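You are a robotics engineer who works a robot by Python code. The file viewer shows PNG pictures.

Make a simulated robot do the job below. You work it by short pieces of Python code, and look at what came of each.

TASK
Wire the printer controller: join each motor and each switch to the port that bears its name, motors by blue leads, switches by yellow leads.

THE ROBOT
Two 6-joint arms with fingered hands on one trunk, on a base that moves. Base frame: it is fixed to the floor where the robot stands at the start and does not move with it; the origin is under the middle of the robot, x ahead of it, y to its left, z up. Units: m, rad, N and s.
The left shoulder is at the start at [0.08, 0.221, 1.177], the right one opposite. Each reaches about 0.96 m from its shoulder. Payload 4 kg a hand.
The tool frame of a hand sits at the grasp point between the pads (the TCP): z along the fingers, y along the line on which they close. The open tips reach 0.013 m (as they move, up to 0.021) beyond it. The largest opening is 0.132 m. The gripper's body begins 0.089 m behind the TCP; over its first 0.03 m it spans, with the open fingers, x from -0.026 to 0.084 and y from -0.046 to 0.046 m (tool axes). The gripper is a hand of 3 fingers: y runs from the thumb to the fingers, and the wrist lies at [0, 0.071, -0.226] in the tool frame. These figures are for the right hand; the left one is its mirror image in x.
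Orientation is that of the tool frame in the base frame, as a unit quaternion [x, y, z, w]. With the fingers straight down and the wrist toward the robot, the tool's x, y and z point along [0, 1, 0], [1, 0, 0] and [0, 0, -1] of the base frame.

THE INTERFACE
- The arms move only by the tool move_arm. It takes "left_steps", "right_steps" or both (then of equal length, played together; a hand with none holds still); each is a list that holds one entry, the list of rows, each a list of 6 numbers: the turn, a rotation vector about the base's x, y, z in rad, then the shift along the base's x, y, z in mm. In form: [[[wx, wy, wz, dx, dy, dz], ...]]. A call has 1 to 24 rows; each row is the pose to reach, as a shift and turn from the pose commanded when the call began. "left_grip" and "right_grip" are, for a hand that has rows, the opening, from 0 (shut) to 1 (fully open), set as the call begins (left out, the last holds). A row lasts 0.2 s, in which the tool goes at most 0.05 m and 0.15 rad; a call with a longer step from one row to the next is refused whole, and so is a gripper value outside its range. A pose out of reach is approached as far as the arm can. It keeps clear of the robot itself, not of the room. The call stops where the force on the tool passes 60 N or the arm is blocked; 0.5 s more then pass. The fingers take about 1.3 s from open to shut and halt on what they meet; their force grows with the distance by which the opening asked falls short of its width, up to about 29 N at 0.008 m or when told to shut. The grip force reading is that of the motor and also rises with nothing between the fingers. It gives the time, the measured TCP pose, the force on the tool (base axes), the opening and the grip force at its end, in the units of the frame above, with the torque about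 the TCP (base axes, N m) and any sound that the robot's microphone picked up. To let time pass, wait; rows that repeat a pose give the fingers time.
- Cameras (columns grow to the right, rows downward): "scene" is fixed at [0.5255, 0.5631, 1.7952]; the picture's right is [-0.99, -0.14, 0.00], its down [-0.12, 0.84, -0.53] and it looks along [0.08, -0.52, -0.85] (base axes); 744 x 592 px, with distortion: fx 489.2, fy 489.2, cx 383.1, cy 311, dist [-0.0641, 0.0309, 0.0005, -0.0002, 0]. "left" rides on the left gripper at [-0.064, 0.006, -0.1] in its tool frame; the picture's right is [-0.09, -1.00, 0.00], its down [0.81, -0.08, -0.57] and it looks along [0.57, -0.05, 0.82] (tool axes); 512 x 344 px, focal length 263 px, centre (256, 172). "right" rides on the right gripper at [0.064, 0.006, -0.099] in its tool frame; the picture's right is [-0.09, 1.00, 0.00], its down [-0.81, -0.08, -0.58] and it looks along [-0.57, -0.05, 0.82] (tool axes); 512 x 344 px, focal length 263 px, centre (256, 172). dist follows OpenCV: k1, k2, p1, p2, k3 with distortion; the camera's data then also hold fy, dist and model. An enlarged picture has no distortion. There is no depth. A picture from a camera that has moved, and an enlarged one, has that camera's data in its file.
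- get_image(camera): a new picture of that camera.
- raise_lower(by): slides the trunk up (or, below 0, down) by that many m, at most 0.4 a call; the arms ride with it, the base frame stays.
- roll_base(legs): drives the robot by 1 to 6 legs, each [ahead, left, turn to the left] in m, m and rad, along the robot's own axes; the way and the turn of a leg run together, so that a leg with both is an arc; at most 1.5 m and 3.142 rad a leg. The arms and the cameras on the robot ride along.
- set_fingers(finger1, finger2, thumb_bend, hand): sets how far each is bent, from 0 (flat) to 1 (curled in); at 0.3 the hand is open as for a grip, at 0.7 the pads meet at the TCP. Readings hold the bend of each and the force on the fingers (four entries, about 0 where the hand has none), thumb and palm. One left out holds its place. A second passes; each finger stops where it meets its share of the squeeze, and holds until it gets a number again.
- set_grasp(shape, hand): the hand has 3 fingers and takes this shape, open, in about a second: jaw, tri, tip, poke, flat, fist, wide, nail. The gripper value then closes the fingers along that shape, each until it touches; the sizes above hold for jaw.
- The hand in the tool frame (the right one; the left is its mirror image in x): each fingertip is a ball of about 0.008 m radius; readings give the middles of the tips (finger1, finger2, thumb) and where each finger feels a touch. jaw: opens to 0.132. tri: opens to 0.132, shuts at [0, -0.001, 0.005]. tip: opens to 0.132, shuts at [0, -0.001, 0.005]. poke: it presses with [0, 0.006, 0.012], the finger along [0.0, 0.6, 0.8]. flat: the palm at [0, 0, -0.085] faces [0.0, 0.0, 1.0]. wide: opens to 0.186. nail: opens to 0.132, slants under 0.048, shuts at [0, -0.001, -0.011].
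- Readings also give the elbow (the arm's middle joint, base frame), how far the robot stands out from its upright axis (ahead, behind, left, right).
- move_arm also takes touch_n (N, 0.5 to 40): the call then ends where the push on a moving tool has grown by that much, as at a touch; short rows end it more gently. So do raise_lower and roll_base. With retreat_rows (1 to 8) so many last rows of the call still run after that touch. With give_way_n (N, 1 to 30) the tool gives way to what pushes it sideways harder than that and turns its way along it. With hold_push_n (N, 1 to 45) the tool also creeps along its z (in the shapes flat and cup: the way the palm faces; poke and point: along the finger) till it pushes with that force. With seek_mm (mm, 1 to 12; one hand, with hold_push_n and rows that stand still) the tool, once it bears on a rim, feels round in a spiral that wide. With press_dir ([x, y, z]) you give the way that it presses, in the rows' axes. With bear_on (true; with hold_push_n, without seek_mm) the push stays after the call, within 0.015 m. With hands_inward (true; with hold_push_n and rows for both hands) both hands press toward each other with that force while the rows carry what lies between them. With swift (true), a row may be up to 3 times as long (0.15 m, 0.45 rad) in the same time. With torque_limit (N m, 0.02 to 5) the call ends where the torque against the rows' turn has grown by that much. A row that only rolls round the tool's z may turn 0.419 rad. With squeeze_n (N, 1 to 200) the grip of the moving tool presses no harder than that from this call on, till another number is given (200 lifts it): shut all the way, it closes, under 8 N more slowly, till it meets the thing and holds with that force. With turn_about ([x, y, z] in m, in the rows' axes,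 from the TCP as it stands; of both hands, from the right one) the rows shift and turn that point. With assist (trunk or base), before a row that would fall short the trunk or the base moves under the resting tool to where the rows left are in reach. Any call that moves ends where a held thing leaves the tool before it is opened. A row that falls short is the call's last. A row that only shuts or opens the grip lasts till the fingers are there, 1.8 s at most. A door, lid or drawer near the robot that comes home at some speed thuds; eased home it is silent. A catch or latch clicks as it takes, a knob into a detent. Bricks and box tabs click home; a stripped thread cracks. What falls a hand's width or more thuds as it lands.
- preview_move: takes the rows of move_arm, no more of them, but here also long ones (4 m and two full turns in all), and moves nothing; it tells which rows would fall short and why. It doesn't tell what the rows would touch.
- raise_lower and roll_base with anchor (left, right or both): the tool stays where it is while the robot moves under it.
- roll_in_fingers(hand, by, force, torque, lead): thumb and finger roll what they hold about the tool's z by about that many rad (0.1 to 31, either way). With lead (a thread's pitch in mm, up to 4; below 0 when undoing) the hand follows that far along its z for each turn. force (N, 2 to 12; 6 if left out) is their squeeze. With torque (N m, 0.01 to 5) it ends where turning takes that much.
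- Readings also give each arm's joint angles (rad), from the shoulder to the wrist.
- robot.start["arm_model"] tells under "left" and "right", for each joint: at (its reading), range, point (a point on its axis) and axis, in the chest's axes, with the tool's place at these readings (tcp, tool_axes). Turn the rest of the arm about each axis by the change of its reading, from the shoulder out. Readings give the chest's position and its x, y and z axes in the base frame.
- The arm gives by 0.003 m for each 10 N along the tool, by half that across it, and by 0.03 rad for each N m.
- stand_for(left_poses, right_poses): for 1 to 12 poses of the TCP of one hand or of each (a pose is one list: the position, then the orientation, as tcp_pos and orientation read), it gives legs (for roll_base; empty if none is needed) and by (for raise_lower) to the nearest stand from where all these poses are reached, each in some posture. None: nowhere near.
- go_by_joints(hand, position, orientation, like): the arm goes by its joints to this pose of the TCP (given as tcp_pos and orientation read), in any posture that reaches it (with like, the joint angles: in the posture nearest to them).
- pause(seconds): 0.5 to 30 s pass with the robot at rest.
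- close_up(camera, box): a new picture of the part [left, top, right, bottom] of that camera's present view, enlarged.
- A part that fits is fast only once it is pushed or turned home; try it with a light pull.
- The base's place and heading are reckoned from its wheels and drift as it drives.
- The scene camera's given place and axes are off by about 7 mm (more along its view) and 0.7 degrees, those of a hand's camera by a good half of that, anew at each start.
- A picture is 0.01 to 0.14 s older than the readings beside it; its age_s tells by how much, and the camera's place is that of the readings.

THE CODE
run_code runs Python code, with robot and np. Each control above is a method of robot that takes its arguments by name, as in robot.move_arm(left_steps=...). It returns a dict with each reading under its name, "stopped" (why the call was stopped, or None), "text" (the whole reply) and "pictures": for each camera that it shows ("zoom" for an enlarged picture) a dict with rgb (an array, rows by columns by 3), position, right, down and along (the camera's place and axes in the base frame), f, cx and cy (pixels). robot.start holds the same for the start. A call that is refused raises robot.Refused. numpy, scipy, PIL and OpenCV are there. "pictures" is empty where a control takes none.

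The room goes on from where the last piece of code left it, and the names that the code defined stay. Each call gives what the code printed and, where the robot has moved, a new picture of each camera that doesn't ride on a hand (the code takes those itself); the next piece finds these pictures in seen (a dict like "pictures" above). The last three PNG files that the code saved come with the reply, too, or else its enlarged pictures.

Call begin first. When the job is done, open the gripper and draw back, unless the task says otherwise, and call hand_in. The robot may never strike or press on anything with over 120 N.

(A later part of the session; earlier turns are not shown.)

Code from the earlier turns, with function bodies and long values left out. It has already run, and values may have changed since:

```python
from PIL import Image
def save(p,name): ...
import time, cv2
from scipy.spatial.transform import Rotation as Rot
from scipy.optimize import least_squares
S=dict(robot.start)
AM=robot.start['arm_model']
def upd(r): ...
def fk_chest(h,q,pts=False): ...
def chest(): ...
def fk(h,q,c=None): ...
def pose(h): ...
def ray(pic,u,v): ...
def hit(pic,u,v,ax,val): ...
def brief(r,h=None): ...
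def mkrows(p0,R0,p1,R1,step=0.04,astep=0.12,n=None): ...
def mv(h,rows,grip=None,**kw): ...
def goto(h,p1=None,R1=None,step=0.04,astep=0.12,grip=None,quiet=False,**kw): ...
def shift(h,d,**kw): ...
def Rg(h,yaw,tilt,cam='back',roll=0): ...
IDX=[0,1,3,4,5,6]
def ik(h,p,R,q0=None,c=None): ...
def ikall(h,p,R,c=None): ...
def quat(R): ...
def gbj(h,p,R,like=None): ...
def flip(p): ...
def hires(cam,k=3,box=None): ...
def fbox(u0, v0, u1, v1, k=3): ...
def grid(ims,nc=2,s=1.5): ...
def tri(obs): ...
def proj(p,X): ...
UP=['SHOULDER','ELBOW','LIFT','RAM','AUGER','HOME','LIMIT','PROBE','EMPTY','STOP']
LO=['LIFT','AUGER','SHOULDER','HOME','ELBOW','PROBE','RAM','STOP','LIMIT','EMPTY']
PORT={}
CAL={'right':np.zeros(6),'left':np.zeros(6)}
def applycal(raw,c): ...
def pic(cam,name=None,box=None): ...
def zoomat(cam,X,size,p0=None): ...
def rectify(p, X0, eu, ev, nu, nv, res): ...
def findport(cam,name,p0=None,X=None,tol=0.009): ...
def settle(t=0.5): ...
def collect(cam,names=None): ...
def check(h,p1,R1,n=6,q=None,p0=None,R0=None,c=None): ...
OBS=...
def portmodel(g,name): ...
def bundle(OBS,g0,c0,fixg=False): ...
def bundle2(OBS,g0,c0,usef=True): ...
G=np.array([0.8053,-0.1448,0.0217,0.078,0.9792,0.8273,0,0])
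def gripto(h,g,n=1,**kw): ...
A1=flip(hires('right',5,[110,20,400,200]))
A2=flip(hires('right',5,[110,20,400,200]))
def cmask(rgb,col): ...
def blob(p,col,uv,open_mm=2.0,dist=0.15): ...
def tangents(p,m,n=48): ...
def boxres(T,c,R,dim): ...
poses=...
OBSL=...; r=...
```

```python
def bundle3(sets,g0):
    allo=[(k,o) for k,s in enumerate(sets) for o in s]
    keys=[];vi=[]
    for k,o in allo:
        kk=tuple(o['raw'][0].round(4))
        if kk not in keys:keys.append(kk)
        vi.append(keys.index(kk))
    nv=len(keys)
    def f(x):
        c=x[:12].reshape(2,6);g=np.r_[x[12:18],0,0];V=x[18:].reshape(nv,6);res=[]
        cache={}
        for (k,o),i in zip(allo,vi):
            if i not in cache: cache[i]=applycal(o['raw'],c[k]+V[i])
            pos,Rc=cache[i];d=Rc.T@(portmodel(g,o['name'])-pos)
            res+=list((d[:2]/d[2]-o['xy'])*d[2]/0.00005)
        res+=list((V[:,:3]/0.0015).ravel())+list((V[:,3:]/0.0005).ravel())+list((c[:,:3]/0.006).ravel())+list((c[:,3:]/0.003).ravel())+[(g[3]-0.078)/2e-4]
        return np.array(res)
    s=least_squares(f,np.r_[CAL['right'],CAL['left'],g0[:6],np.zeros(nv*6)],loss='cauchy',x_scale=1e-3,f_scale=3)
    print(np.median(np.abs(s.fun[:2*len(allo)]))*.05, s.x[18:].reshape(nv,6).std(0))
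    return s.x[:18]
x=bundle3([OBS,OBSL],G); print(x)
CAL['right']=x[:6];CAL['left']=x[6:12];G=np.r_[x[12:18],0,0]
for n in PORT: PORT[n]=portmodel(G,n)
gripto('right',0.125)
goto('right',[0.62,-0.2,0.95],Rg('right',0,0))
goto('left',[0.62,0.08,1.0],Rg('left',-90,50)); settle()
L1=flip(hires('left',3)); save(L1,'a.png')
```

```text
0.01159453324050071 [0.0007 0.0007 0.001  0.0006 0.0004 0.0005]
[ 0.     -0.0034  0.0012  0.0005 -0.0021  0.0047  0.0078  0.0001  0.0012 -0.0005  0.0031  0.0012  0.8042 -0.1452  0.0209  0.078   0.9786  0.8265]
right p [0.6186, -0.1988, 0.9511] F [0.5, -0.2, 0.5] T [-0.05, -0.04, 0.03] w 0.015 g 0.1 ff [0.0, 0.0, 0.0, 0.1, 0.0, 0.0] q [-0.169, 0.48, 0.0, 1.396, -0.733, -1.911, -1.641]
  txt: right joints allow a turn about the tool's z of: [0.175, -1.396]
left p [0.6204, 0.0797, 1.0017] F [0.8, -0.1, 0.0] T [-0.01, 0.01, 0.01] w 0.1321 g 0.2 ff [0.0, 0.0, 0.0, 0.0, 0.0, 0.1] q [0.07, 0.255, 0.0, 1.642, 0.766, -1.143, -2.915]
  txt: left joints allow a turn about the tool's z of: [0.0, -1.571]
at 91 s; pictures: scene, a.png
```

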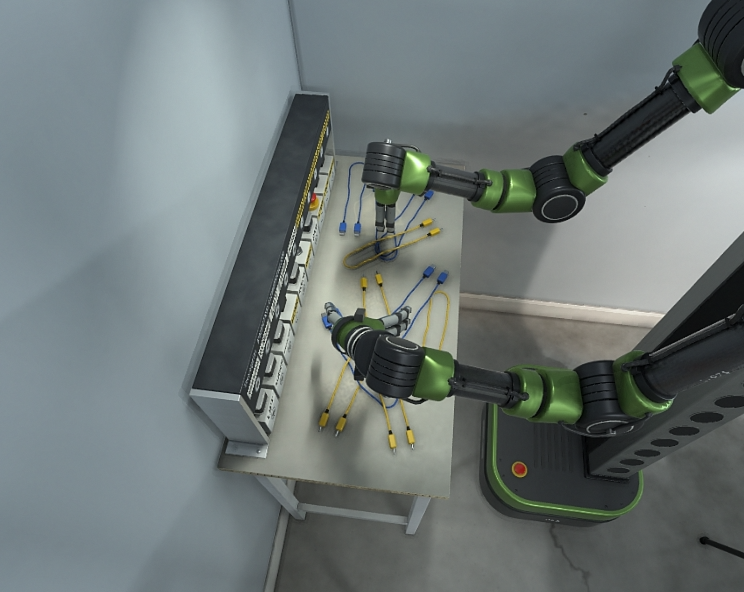

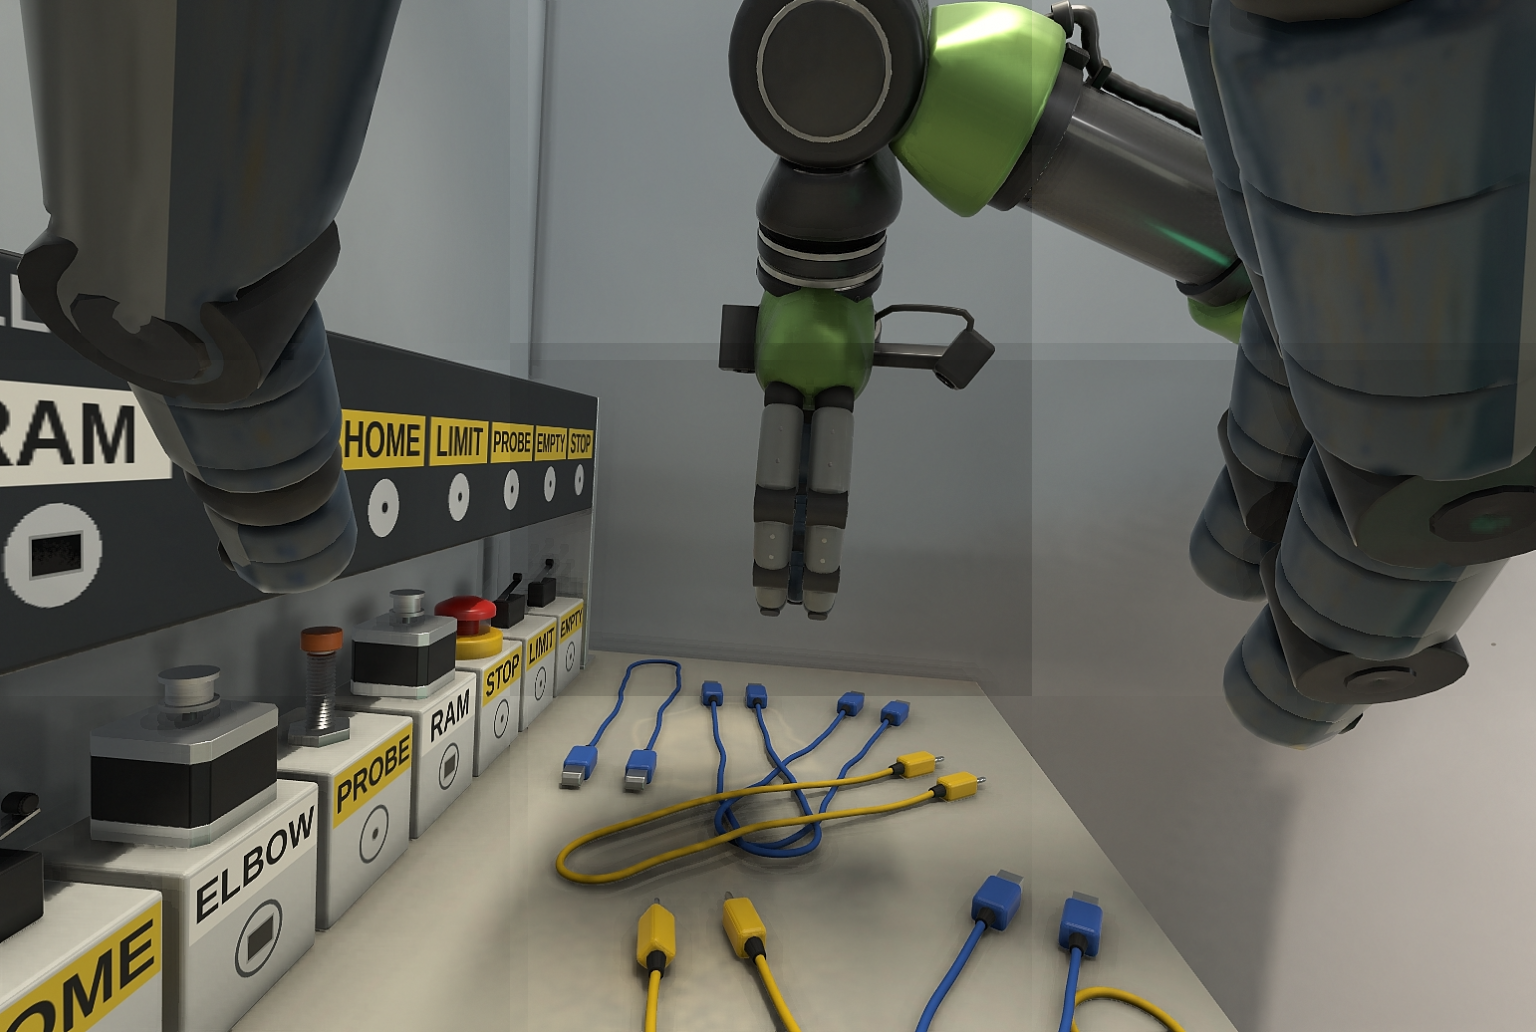

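```python
p0,R0=pose('right')
for n,uv,dy in[('block top',(722,306),0),('block bot',(720,372),0),('palm',(756,345),0.02),('flange',(757,260),0.03),('neck',(756,205),0.05),('wrist',(729,60),0.10),('wristR',(928,60),0.10),('prox',(760,410),0.04),('knuckle',(753,505),0.045),('knuck2',(752,575),0.03),('tip',(757,600),0.016),('cam',(995,350),0),('cam low',(958,390),0)]:
    print(n,((hit(L1,*uv,1,p0[1]+dy)-p0)*1000).round(1))
# top view map
def topview(p,z=0.81,x=(0.40,0.84),y=(-0.62,0.38),res=0.0007):
    nu=int((y[1]-y[0])/res);nv=int((x[1]-x[0])/res)
    im=rectify(p,[np.mean(x),np.mean(y),z],[0,-1,0],[-1,0,0],nu,nv,res).copy()
    st=0.05 if res>0.0003 else 0.01
    for yy in np.arange(np.ceil(y[0]/st)*st,y[1],st):
        u=int((y[1]-yy)/res);cv2.line(im,(u,0),(u,8),(255,0,0),1);cv2.putText(im,'%.2f'%yy,(u-18,22),0,0.4,(255,0,0),1)
        for xx in np.arange(np.ceil(x[0]/st)*st,x[1],st): cv2.circle(im,(u,int((x[1]-xx)/res)),1,(255,0,0),-1)
    for xx in np.arange(np.ceil(x[0]/st)*st,x[1],st):
        v=int((x[1]-xx)/res);cv2.putText(im,'%.2f'%xx,(2,v+4),0,0.4,(255,0,0),1)
    return im
goto('left',[0.50,0.35,1.0],Rg('left',-30,25))
goto('right',[0.66,-0.10,0.86],Rg('right',0,0))
```

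```text
block top [ 47.   -0.  133.2]
block bot [ 45.8  -0.  101. ]
palm [ 27.1  20.  112.9]
flange [ 28.4  30.  149.6]
neck [ 28.6  50.  167.8]
wrist [ 37.  100.  203.2]
wristR [-33.8 100.  206.2]
prox [21.5 40.  82. ]
knuckle [21.2 45.  39.6]
knuck2 [20.5 30.   5.6]
tip [18.2 16.  -8.9]
cam [-87.6  -0.  120.5]
cam low [-71.7  -0.  100.1]
left p [0.4999, 0.3499, 0.9987] F [-1.2, 0.0, 0.6] T [-0.02, 0.0, -0.04] w 0.1321 g 0.2 ff [0.0, 0.0, 0.0, 0.1, 0.1, 0.0] q [0.363, -0.063, 0.0, 2.211, -0.157, -1.361, -2.328]
  txt: left joints allow a turn about the tool's z of: [0.524, -0.873]
right p [0.6633, -0.1027, 0.8566] F [0.4, 0.6, -0.8] T [0.0, -0.04, -0.01] w 0.015 g 0.1 ff [0.1, 0.0, 0.1, 0.0, 0.1, 0.0] q [-0.314, 0.73, 0.0, 0.691, -0.66, -1.648, -1.236]
  txt: right joints allow a turn about the tool's z of: [0.349, -1.571]
at 96 s; pictures: scene
```

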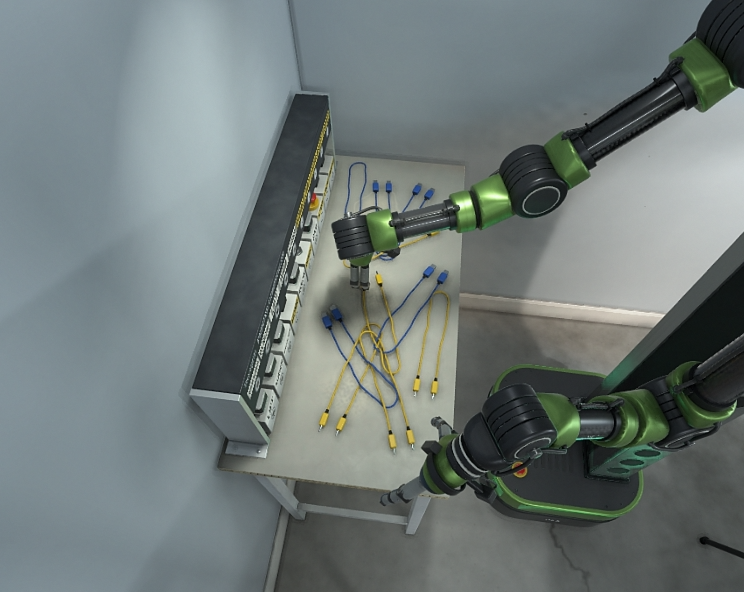

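```python
goto('right',[0.60,-0.10,0.90],Rg('right',0,10),quiet=True)
r=upd(robot.roll_base(legs=[[0.10,0,0]])); brief(r); print(S['robot x, y, heading'],S['stands out'])
settle()
def gofine(h,p,R,tol=0.0012,n=2,**kw):
    r=goto(h,p,R,quiet=True,**kw)
    for i in range(n):
        if r['stopped']:return r
        settle()
        pp,RR=pose(h)
        if np.linalg.norm(pp-p)<tol and Rot.from_matrix(RR@R.T).magnitude()<0.008:break
        r=goto(h,p,R,quiet=True)
    return r
gripto('right',0.125)
gofine('right',np.array([0.735,-0.09,0.84]),Rg('right',0,0)); brief(r,'right')
r=mv('right',[[0,0,0,0,0,-2*k] for k in range(1,19)],touch_n=3); brief(r,'right'); print(S['right_fingertips'])
settle(); brief({'text':''},'right')
shift('right',[0,0,0.03])
```

```text
left p [0.5983, 0.3504, 0.9979] F [-0.4, 0.5, -0.3] T [-0.02, -0.03, -0.01] w 0.1321 g 0.1 ff [0.0, 0.0, 0.0, 0.1, 0.0, 0.1] q [0.363, -0.065, 0.0, 2.211, -0.157, -1.358, -2.328]
right p [0.6985, -0.0985, 0.9009] F [0.2, 0.1, -0.3] T [-0.02, 0.0, 0.02] w 0.015 g 0.1 ff [0.0, 0.1, 0.0, 0.0, 0.1, 0.0] q [-0.38, 0.374, 0.0, 1.401, -0.738, -1.84, -1.306]
[0.1014, 0.0008, 0.006] [0.621, 0.29, 0.427, 0.313]
right p [0.7354, -0.0899, 0.8413] F [-0.7, 0.3, -0.3] T [-0.01, 0.03, 0.02] w 0.015 g 0.1 ff [0.0, 0.0, 0.1, 0.0, 0.0, 0.0] q [-0.346, 0.635, 0.0, 0.813, -0.653, -1.696, -1.218]
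right p [0.7347, -0.0912, 0.8145] F [0.2, -0.8, 1.3] T [-0.02, 0.0, 0.0] w 0.0159 g 0.1 ff [0.1, 0.1, 0.0, 0.1, 0.7, 0.0] q [-0.344, 0.675, 0.0, 0.661, -0.648, -1.607, -1.15]
STOPPED: stopped in row 16 (right hand): the force on the tool changed by as much as was asked; the commanded pose now lies on the row's line, as far along as the tool got
  txt: right joints allow a turn about the tool's z of: [0.349, -1.571] | stopped in row 16 (right hand): the force on the tool changed by as much as was asked; the commanded pose now lies on the row's line, as far along as the tool got
[[0.012, 0.0163, 0.0045], [-0.0117, 0.0167, 0.0051], [-0.0003, -0.0172, 0.0036]]
right p [0.7344, -0.0909, 0.8146] F [-0.9, 0.3, 0.9] T [-0.02, 0.02, -0.01] w 0.0159 g 0.1 ff [0.1, 0.0, 0.1, 0.0, 0.5, 0.0] q [-0.344, 0.675, 0.0, 0.66, -0.648, -1.607, -1.15]
  txt: 
right p [0.7361, -0.0908, 0.8446] F [-0.5, 0.2, -0.2] T [0.01, -0.02, 0.03] w 0.0159 g 0.1 ff [0.1, 0.0, 0.1, 0.1, 0.0, 0.1] q [-0.344, 0.628, 0.0, 0.836, -0.654, -1.707, -1.227]
  txt: right joints allow a turn about the tool's z of: [0.698, -1.571]
at 109 s; pictures: scene
```

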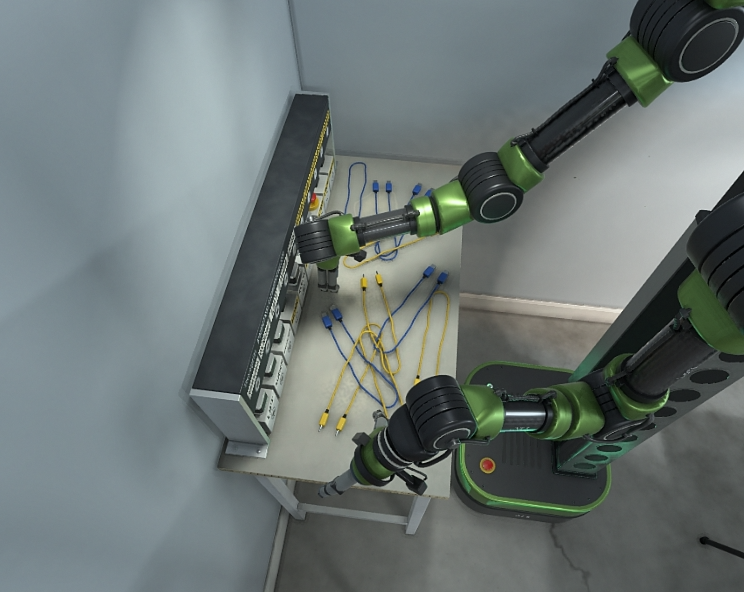

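```python
TZ=0.8025
def setG(g):
    global G
    G=np.array(g)
    for n in PORT: PORT[n]=portmodel(G,n)
def localize(cam,names=None,tol=0.012,obs=None,apply=True):
    p0=pic(cam)
    if obs is None:
        obs=[o for o in (findport(cam,n,p0,tol=tol) for n in (names or PORT)) if o]
    def f(x):
        g=G.copy();g[:3]+=x[:3];g[4:6]+=x[3];res=[]
        for o in obs:
            pos,Rc=applycal(o['raw'],CAL[cam]+np.r_[x[4:7],0,0,0]);d=Rc.T@(portmodel(g,o['name'])-pos)
            res+=list((d[:2]/d[2]-o['xy'])*d[2]/0.00005)
        return np.r_[res,x[:2]/0.01,x[2]/0.01,x[3]/0.002,x[4:7]/0.001]
    s=least_squares(f,np.zeros(7),loss='cauchy',f_scale=3,x_scale=1e-3)
    s=least_squares(f,least_squares(f,np.zeros(7),loss='soft_l1',x_scale=1e-3).x,loss='cauchy',f_scale=3,x_scale=1e-3)
    print('loc',len(obs),'ports; d',s.x,'med res mm',round(np.median(np.abs(s.fun[:2*len(obs)]))*.05,3))
    if apply and len(obs)>=3:
        g=G.copy();g[:3]+=s.x[:3];setG(g)
    return s.x
gripto('right',1.0)
gofine('right',np.array([0.69,-0.15,0.90]),Rg('right',0,25))
localize('right'); print(G)
VW=[]
for p,y,t in(([0.69,-0.12,0.85],0,0),([0.66,-0.06,0.85],60,10),([0.66,-0.10,0.85],-40,20)):
    R=Rg('right',y,t);e,q=check('right',p,R);print(e,q)
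    if e>0.002:continue
    gofine('right',np.array(p),R);settle()
    VW.append(flip(hires('right',3)))
Image.fromarray(grid([v['rgb'] for v in VW],2,0.5)).save('a.png')
```

```text
loc 4 ports; d [-0.001  -0.0003 -0.0016  0.0003  0.0001  0.0003  0.0005] med res mm 0.014
[ 0.8031 -0.1456  0.0193  0.078   0.9786  0.8265  0.      0.    ]
3.191630212871776e-08 [-0.3225  0.445   0.      1.1495 -0.6748 -1.7973 -1.3339]
1.4890636752779689e-08 [-0.3832  0.129   0.      1.5877 -0.4788 -1.1768 -2.1058]
0.02031489007644444 [-0.4343  0.3862  0.      1.1609 -0.6111 -2.0071 -0.4566]
at 121 s; pictures: scene, a.png
```

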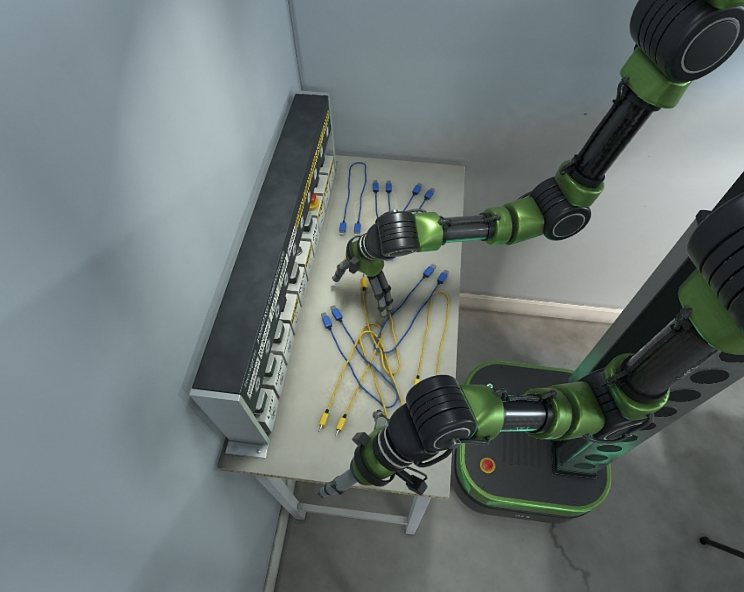

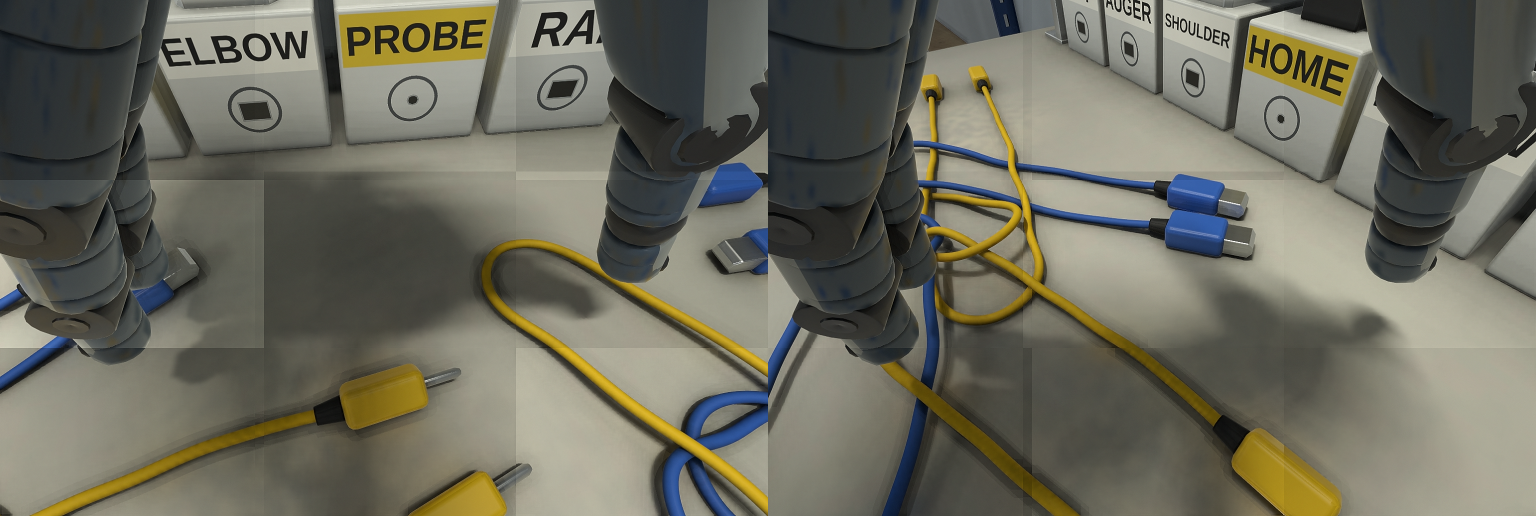

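```python
def fitdims(views,col,yaw0,free_z=False):
    T=np.concatenate([tangents(p,blob(p,col,uv)) for p,uv in views])
    X=hit(views[0][0],*views[0][1],2,0.81)
    def f(x):
        c=np.r_[x[:2],TZ+x[6]/2+(x[2] if free_z else 0)]
        return np.r_[boxres(T,c,Rot.from_euler('z',x[3]).as_matrix(),x[4:])*1e4,x[2]*10]
    s=least_squares(f,np.r_[X[:2],0,yaw0,.025,.015,.012,.002],loss='soft_l1',x_scale=[1e-3]*3+[.1]+[1e-3]*4)
    print(s.x,np.std(s.fun)/10);return s.x
xy=fitdims([(VW[0],(770,795))],'y',-1.3)
xb=fitdims([(VW[1],(860,470))],'b',-1.0)
xb2=fitdims([(VW[1],(860,385))],'b',-1.0)
def along(p,uv,x):
    c=np.r_[x[:2],TZ+x[6]/2];d=np.array([np.cos(x[3]),np.sin(x[3]),0]);o,r=ray(p,*uv)
    s=np.linalg.lstsq(np.c_[d,-r],o-c,rcond=None)[0]; return s[0]*1000, np.linalg.norm(c+d*s[0]-o-r*s[1])*1000
a=VW[0]['rgb'][680:900,580:960]; b=VW[1]['rgb'][320:540,720:1100]
Image.fromarray(grid([a,b],1,3)).save('a.png')
```

```text
[ 0.6659 -0.1169 -0.     -1.3699  0.0291  0.016   0.007   0.0037] 0.13075158304402323
[ 0.7104 -0.024   0.     -1.007   0.0277  0.0149  0.038   0.0066] 0.6066934417511104
[ 0.7189 -0.0145  0.     -0.6795  0.0287  0.0438  0.0228  0.0085] 0.7900295891688904
at 121 s; pictures: a.png
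```

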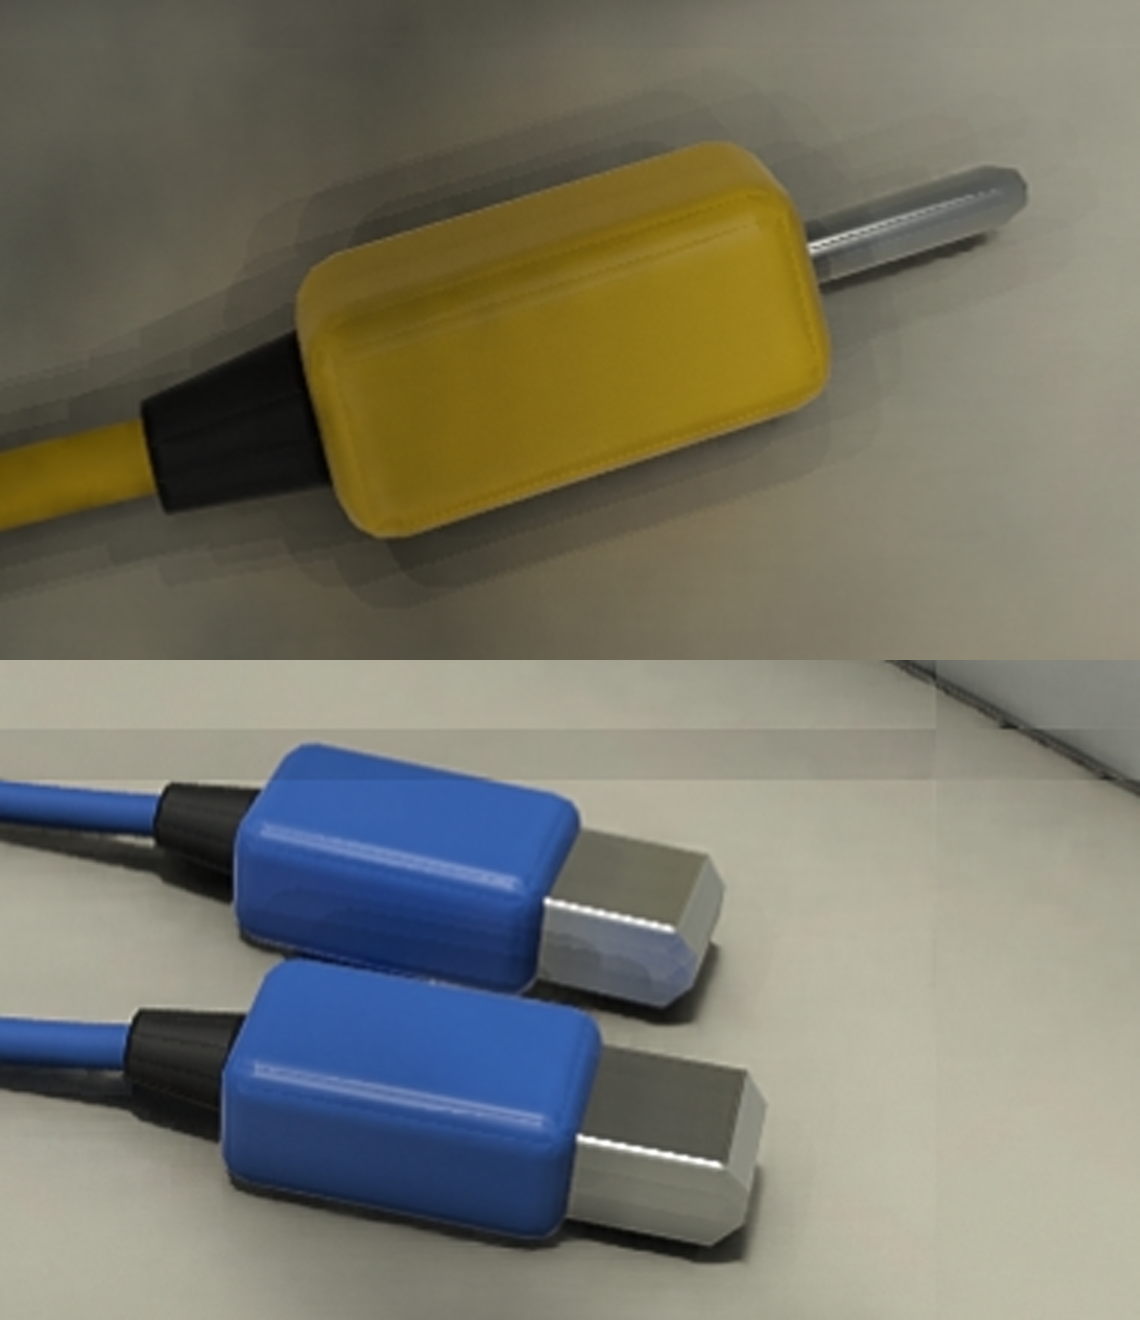

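```python
p=np.array([0.645,-0.17,0.86]);R=Rg('right',100,30);e,q=check('right',p,R);print(e,q)
gofine('right',p,R);settle()
p0=pic('right');
Y1=flip(zoomat('right',[0.666,-0.117,0.81],0.04,p0));Y2=flip(zoomat('right',[0.625,-0.125,0.81],0.04,p0))
Image.fromarray(grid([flip(p0)['rgb'],Y1['rgb'],Y2['rgb']],2,1.5)).save('a.png')
```

```text
0.07987146375009689 [ 0.0259  0.0703  0.      1.6964  0.3807 -1.1252 -3.002 ]
at 125 s; pictures: scene, a.png
```

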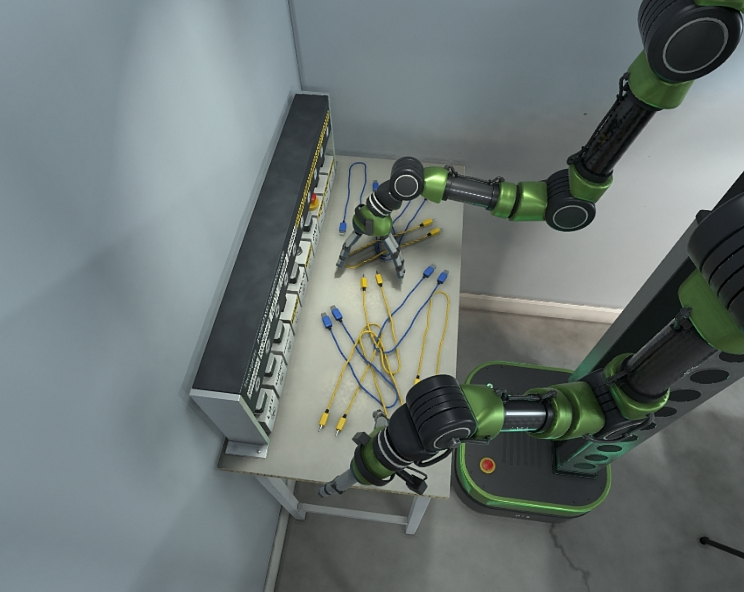

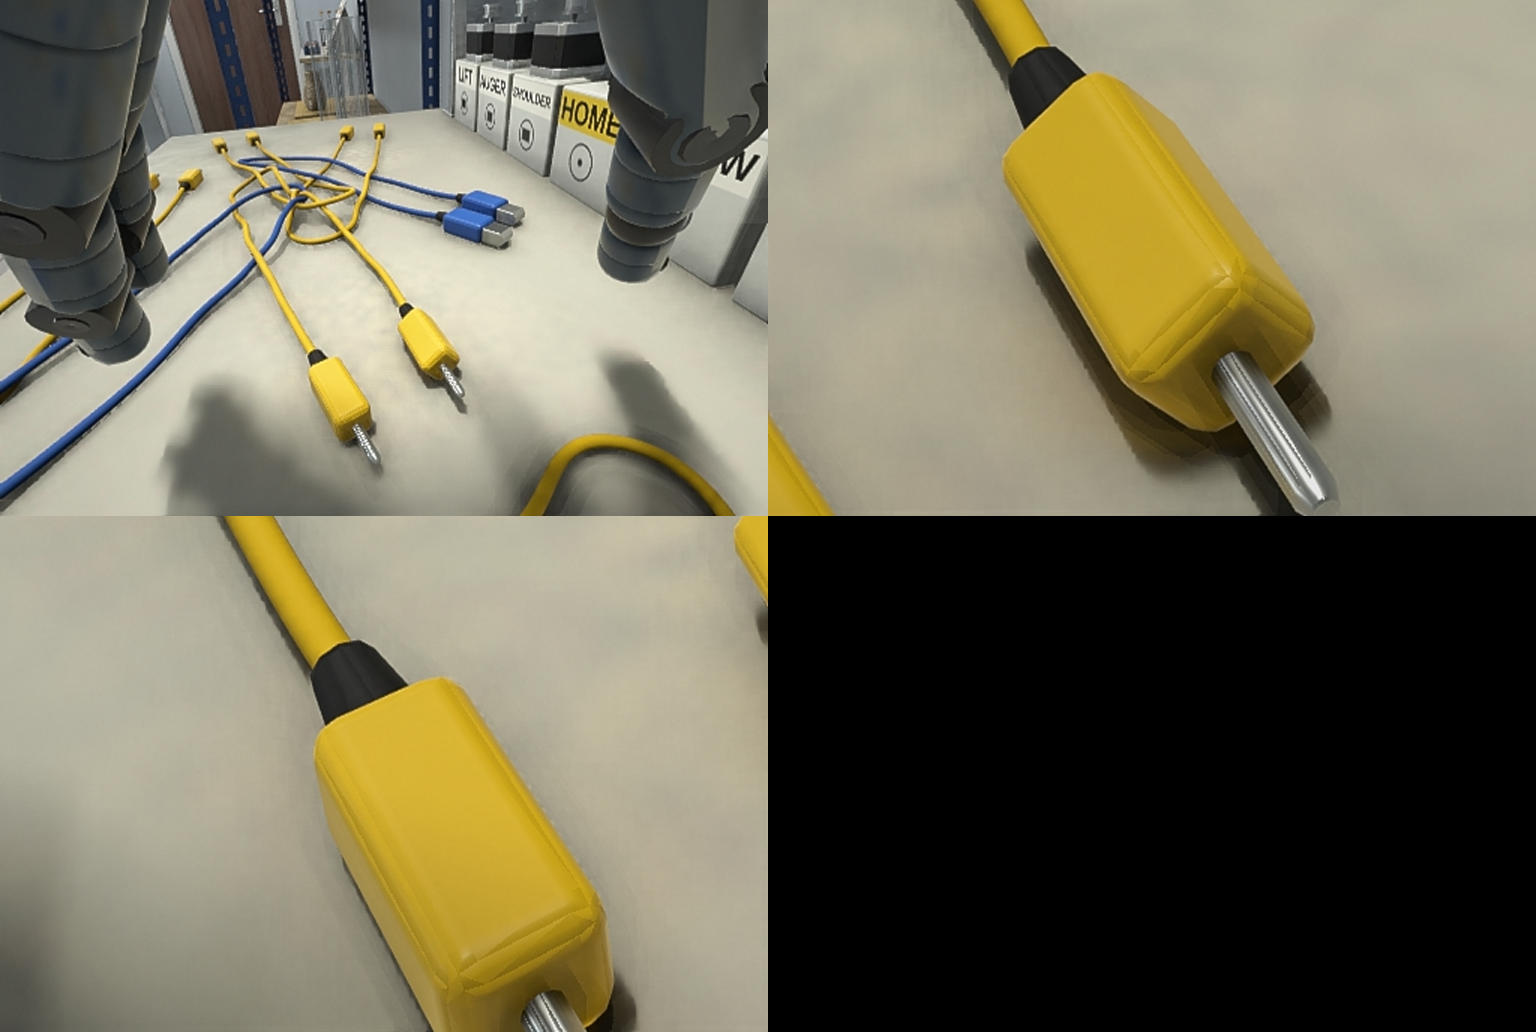

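```python
print(pose('right'),S['right_joint angles'])
def Rplug(yaw,pitch,roll): return Rot.from_euler('ZYX',[yaw,-pitch,roll]).as_matrix()
T=np.r_[tangents(VW[0],blob(VW[0],'y',(770,795))),tangents(Y1,blob(Y1,'y',(256,172),dist=0.13))]
f=lambda x:boxres(T,x[:3],Rplug(*x[3:6]),[x[6],x[7],x[7],x[8]])*1e4
s=least_squares(f,[.666,-.117,.81,-1.37,0,0.6,.026,.012,.002],loss='soft_l1',x_scale=[1e-3]*3+[.1]*3+[1e-3]*3);print(s.x,np.std(s.fun)/10);xy=s.x
def alongax(p,uv,c,d):
    o,r=ray(p,*uv);s=np.linalg.lstsq(np.c_[d,-r],o-c,rcond=None)[0]; return round(s[0]*1000,2), round(np.linalg.norm(c+d*s[0]-o-r*s[1])*1000,2)
d=Rplug(*xy[3:6])[:,0]
print('tip',alongax(VW[0],(580+1022/3,680+188/3),xy[:3],d),'boot end',alongax(VW[0],(580+152/3,680+457/3),xy[:3],d))
# blue
B1=flip(zoomat('right',[0.722,-0.024,0.81],0.06,p0))
m=cmask(VW[1]['rgb'],'b'); 
v=dict(VW[1]);v['rgb']=v['rgb'].copy()
cv2.fillPoly(v['rgb'],[np.array([[700,300],[1100,300],[1100,320+(985-660)//3+20],[720+540//3,320+(995-660)//3],[720+280//3,320+(955-660)//3],[700,320+(940-660)//3]])],(128,128,128))
T=tangents(v,blob(v,'b',(860,470)))
f=lambda x:boxres(T,np.r_[x[:2],TZ+0.0065],Rplug(x[2],0,0),[x[3],x[4],x[5],x[6]])*1e4
s=least_squares(f,[.722,-.024,-1.0,.026,.016,.012,.002],loss='soft_l1',x_scale=[1e-3]*2+[.1]+[1e-3]*4);print(s.x,np.std(s.fun)/10);xb=s.x
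c=np.r_[xb[:2],TZ+.0065];Rb=Rplug(xb[2],0,0)
for n,uv,hz in[('top near corner',(724,1165),0.004),('top far',(750,1070),0.004),('tip top far',(766,1105),0.002),('tip near top',(741,1200),.002),('base near top',(579,1137),.004),('bot near',(712,1246),-.004),('boot',(126,1050),0)]:
    X=hit(VW[1],720+uv[0]/3,320+(uv[1]-660)/3,2,c[2]+hz);print(n,(Rb.T@(X-c)*1000).round(1))
```

```text
(array([ 0.6495, -0.1349,  0.857 ]), array([[-0.0614, -0.9981, -0.0101],
       [-0.9119,  0.052 ,  0.407 ],
       [-0.4057,  0.0342, -0.9134]])) [0.005, 0.045, 0.0, 1.672, 0.335, -1.021, -3.004]
[ 0.6655 -0.1166  0.8107 -1.3948  0.0532  0.5894  0.0271  0.0121  0.0014] 0.5082277593677864
tip (np.float64(27.28), np.float64(0.61)) boot end (np.float64(-23.11), np.float64(0.99))
[ 0.7142 -0.021  -0.9162  0.0276  0.0166  0.0131  0.0031] 0.09903628631556075
top near corner [24.8 -5.8  4. ]
top far [25.3  5.4  4. ]
tip top far [27.   4.1  2. ]
tip near top [26.5 -7.1  2. ]
base near top [14.1 -5.8  4. ]
bot near [25.2 -6.2 -4. ]
boot [-23.1  -1.1   0. ]
at 125 s; pictures: 447_zoom.png
```

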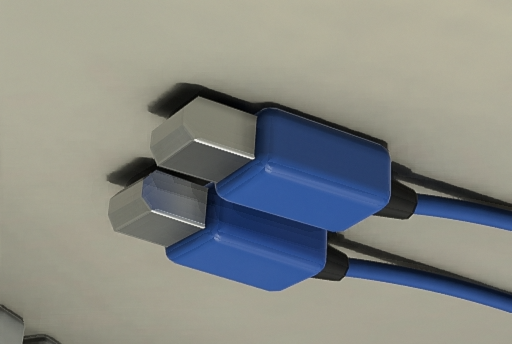

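```python
DIM={'b':[0.027,0.016,0.0125,0.002],'y':[0.027,0.012,0.012,0.002]}
TIP={'b':0.0267,'y':0.0275}
def margin(h,q):
    rg=np.array(AM[h]['range'])[IDX]; x=np.array(q)[IDX]
    m=np.minimum(x-rg[:,0],rg[:,1]-x); m[2]=min(x[2]-0.3,m[2]); return min(m.min(),abs(q[5])-0.15)
_goto=goto
def goto(h,p1=None,R1=None,chk=True,**kw):
    p0,R0=pose(h)
    p1=p0 if p1 is None else np.array(p1,float); R1=R0 if R1 is None else R1
    if chk:
        n=int(max(1,np.linalg.norm(p1-p0)/0.06,Rot.from_matrix(R1@R0.T).magnitude()/0.25))
        e,q=check(h,p1,R1,n)
        if e>0.003: raise RuntimeError('unreachable %s %.4f %s'%(h,e,q.round(2)))
    return _goto(h,p1,R1,**kw)
goto('right',[0.55,-0.25,0.95],Rg('right',30,10))
goto('right',[0.38,-0.33,1.0],Rg('right',30,20))
goto('left',[0.38,0.45,1.0],Rg('left',-30,20))
settle()
SC=hires('scene',4,[200,90,490,500])
# calibrate scene camera on the ports
im=rectify(SC,[0.803,-0.106,0.90],[0,-1,0],[0,0,-1],1700,700,0.0005)
Image.fromarray(im).save('a.png')
Image.fromarray(topview(SC)).save('b.png')
```

```text
right p [0.5497, -0.2505, 0.9509] F [-0.6, -0.5, -0.3] T [-0.01, 0.01, 0.02] w 0.132 g 0.0 ff [0.0, 0.0, 0.0, 0.0, 0.0, 0.1] q [-0.035, -0.162, 0.0, 2.208, -0.529, -1.539, -2.115]
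  txt: right joints allow a turn about the tool's z of: [0.698, -0.698]
Traceback (most recent call last):
  File "code26", line 17, in <module>
    goto('right',[0.38,-0.33,1.0],Rg('right',30,20))
    ~~~~^^^^^^^^^^^^^^^^^^^^^^^^^^^^^^^^^^^^^^^^^^^^
  File "code26", line 14, in goto
    if e>0.003: raise RuntimeError('unreachable %s %.4f %s'%(h,e,q.round(2)))
                ^^^^^^^^^^^^^^^^^^^^^^^^^^^^^^^^^^^^^^^^^^^^^^^^^^^^^^^^^^^^^
RuntimeError: unreachable right 0.0245 [ 0.74 -0.61  0.    2.57  0.07 -1.2  -2.7 ]
at 127 s; pictures: scene
```

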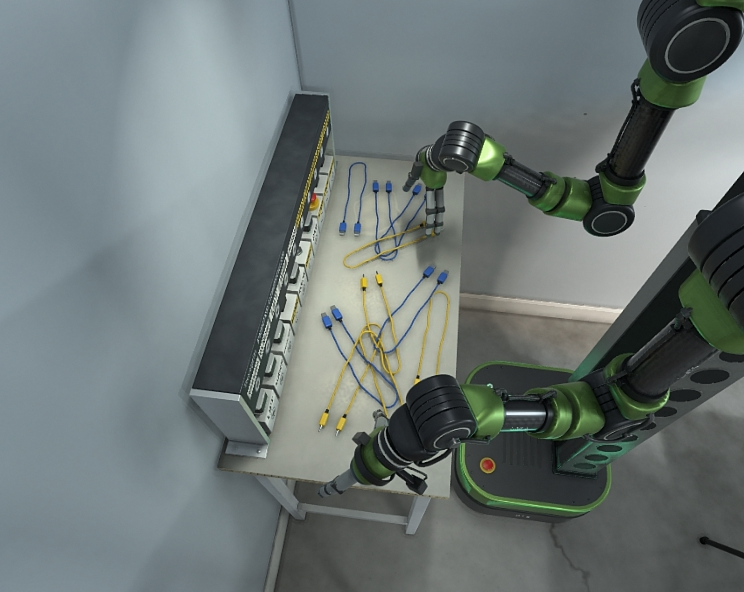

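```python
q=np.array([1.25,-0.25,0,2.2,0,-1.3,-1.5]);p,R,P=fk('left',q);print(p,R,P)
e,qq=check('left',p,R,8);print(e,qq)
goto('left',p,R);settle()
save(flip(pic('left')),'c.png')
SC=hires('scene',4,[200,90,490,500])
im=rectify(SC,[0.803,-0.106,0.90],[0,-1,0],[0,0,-1],1700,700,0.0005)
Image.fromarray(im).save('a.png')
Image.fromarray(topview(SC)).save('b.png')
```

```text
[0.3922 0.5843 0.9774] [[ 0.1799  0.6167  0.7664]
 [ 0.7762 -0.5676  0.2746]
 [ 0.6043  0.5455 -0.5808]] [[0.1759 0.22   1.5316]
 [0.1762 0.2201 1.428 ]
 [0.1677 0.1937 1.319 ]
 [0.1593 0.1671 1.0553]
 [0.1955 0.277  1.0607]
 [0.2629 0.4822 1.1469]
 [0.2763 0.5225 1.0913]]
4.286342045112341e-11 [ 1.25 -0.25  0.    2.2  -0.   -1.3  -1.5 ]
left p [0.3906, 0.5833, 0.9781] F [-0.1, -0.2, -0.1] T [-0.01, 0.01, -0.03] w 0.1321 g 0.0 ff [0.1, 0.0, 0.1, 0.0, 0.2, 0.0] q [1.269, -0.258, 0.0, 2.211, 0.016, -1.3, -1.518]
  txt: left joints allow a turn about the tool's z of: [1.047, -1.047]
at 131 s; pictures: scene, c.png, a.png, b.png
```

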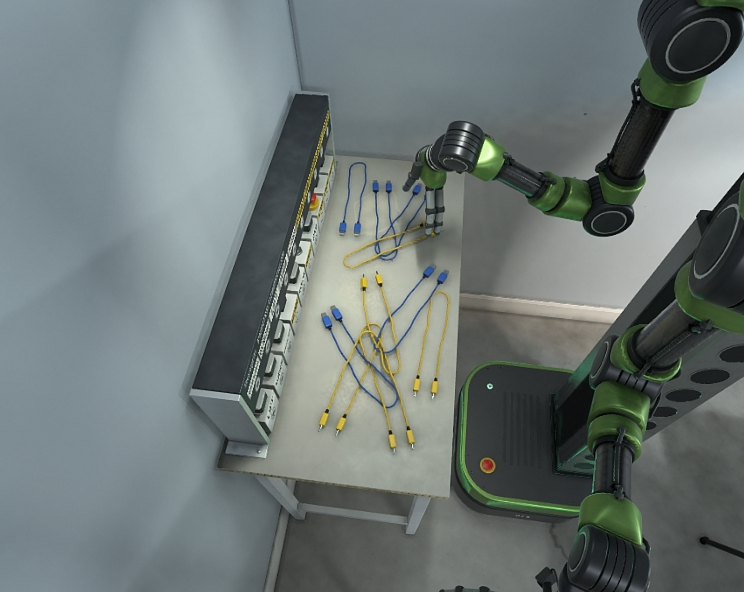

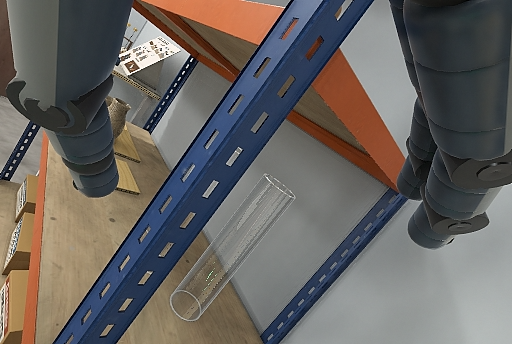

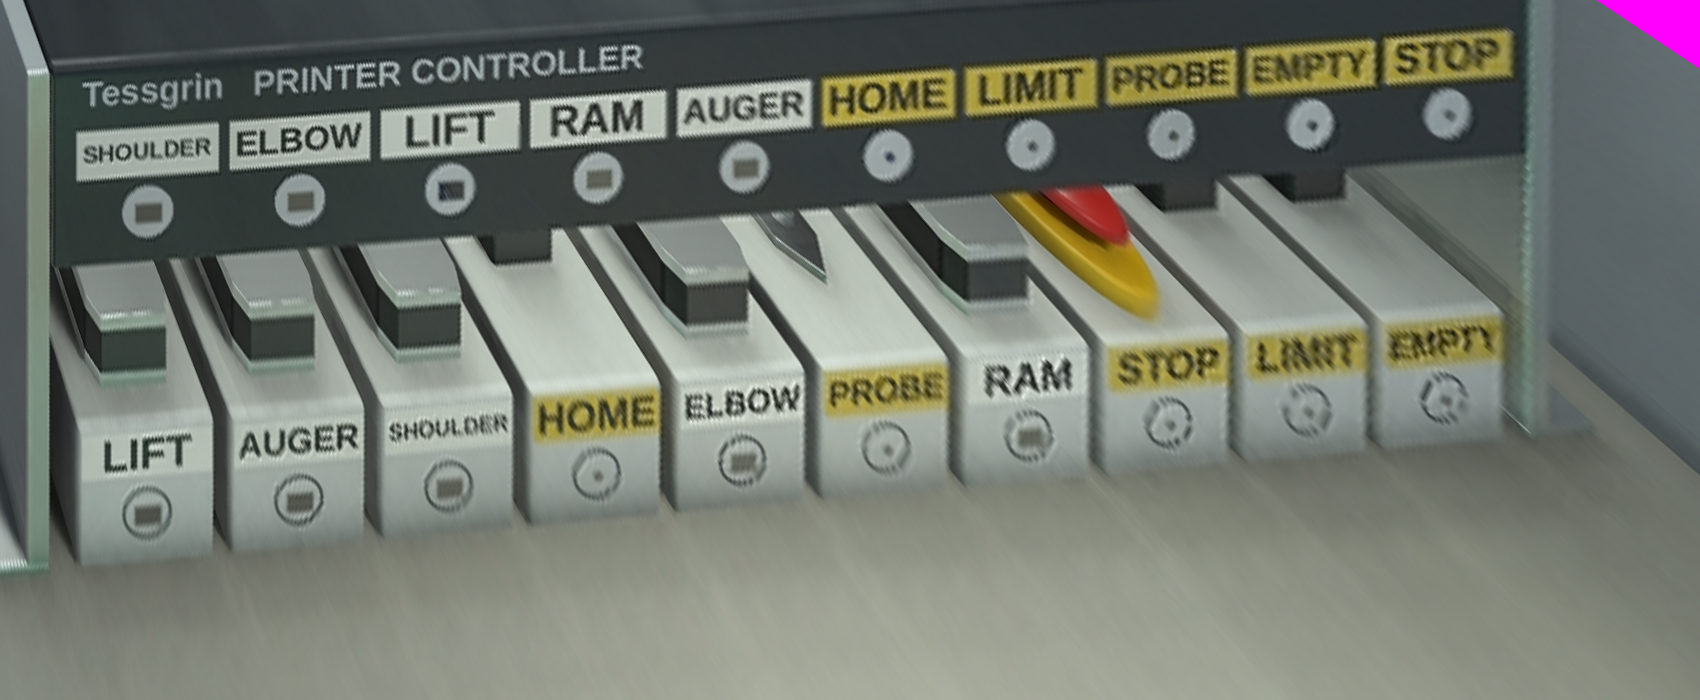

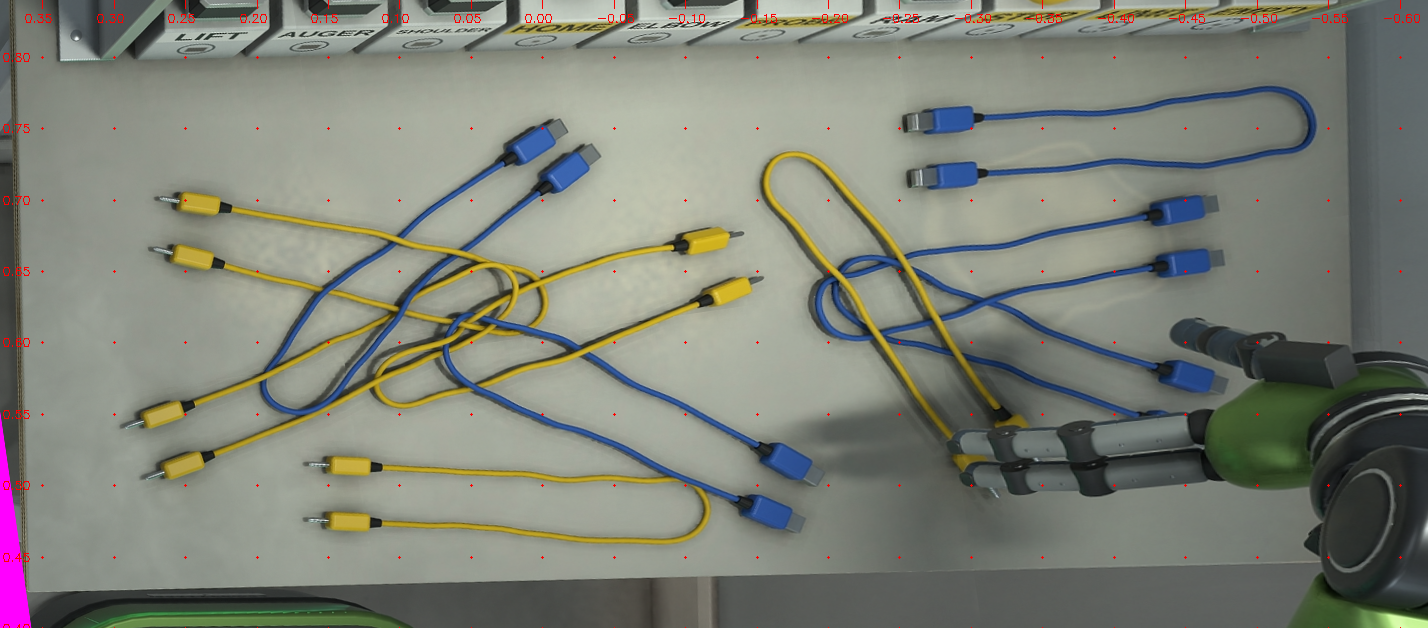

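```python
q=np.array([1.55,-0.55,0,2.3,0,-1.75,-1.5]);p,R,P=fk('left',q);print(p,P[3],P[5])
goto('left',p,R)
PARKL=q.copy()
upx=[(148,212),(300,200),(450,189),(598,178),(744,167),(888,156),(1030,145),(1171,134),(1310,124),(1447,114)]
lpx=[(147,513),(298,499),(448,486),(596,473),(742,460),(886,447),(1028,435),(1168,422),(1307,410),(1444,398)]
ob=[]
for names,px,k in((UP,upx,'u'),(LO,lpx,'l')):
    for n,(u,v) in zip(names,px):
        X=np.array([0.803,-0.106-(u-849.5)*.0005,0.9-(v-349.5)*.0005]); ob.append((PORT[k+n],proj(SC,X)))
def tv(u,v): return np.array([0.84-v*0.0007,0.38-u*0.0007,0.81])
for (u,v),X in(((705,241),[0.6655-0.001,-0.1166,0.8107]),((564,170),[0.7142,-0.021,0.809])):
    ob.append((np.array(X),proj(SC,tv(u,v))))
def f(c):
    pos,Rc=applycal(SC['raw'],c);q=dict(SC,position=pos,right=Rc[:,0],down=Rc[:,1],along=Rc[:,2])
    return np.r_[np.concatenate([proj(q,X)-uv for X,uv in ob]),c[:3]/0.015,c[3:]/0.01]
s=least_squares(f,np.zeros(6),x_scale=1e-3);print(s.x,np.std(s.fun))
CAL['scene']=s.x;GS=G.copy()
SC=hires('scene',6,[300,255,460,460])
Image.fromarray(topview(SC,x=(0.46,0.76),y=(-0.2,0.3),res=0.00032)).save('a.png')
```

```text
[0.2715 0.4062 0.8951] [0.1741 0.058  1.0894] [0.1803 0.4012 1.1131]
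left p [0.2726, 0.4075, 0.8966] F [-0.4, -0.4, -0.6] T [-0.01, -0.02, 0.01] w 0.1321 g 0.1 ff [0.0, 0.0, 0.1, 0.1, 0.0, 0.1] q [1.553, -0.543, 0.0, 2.306, 0.0, -1.765, -1.503]
  txt: left joints allow a turn about the tool's z of: [1.222, -0.349]
[-0.004   0.0066  0.0008 -0.0002 -0.0068 -0.0022] 0.5065637322318568
at 133 s; pictures: scene, a.png
```

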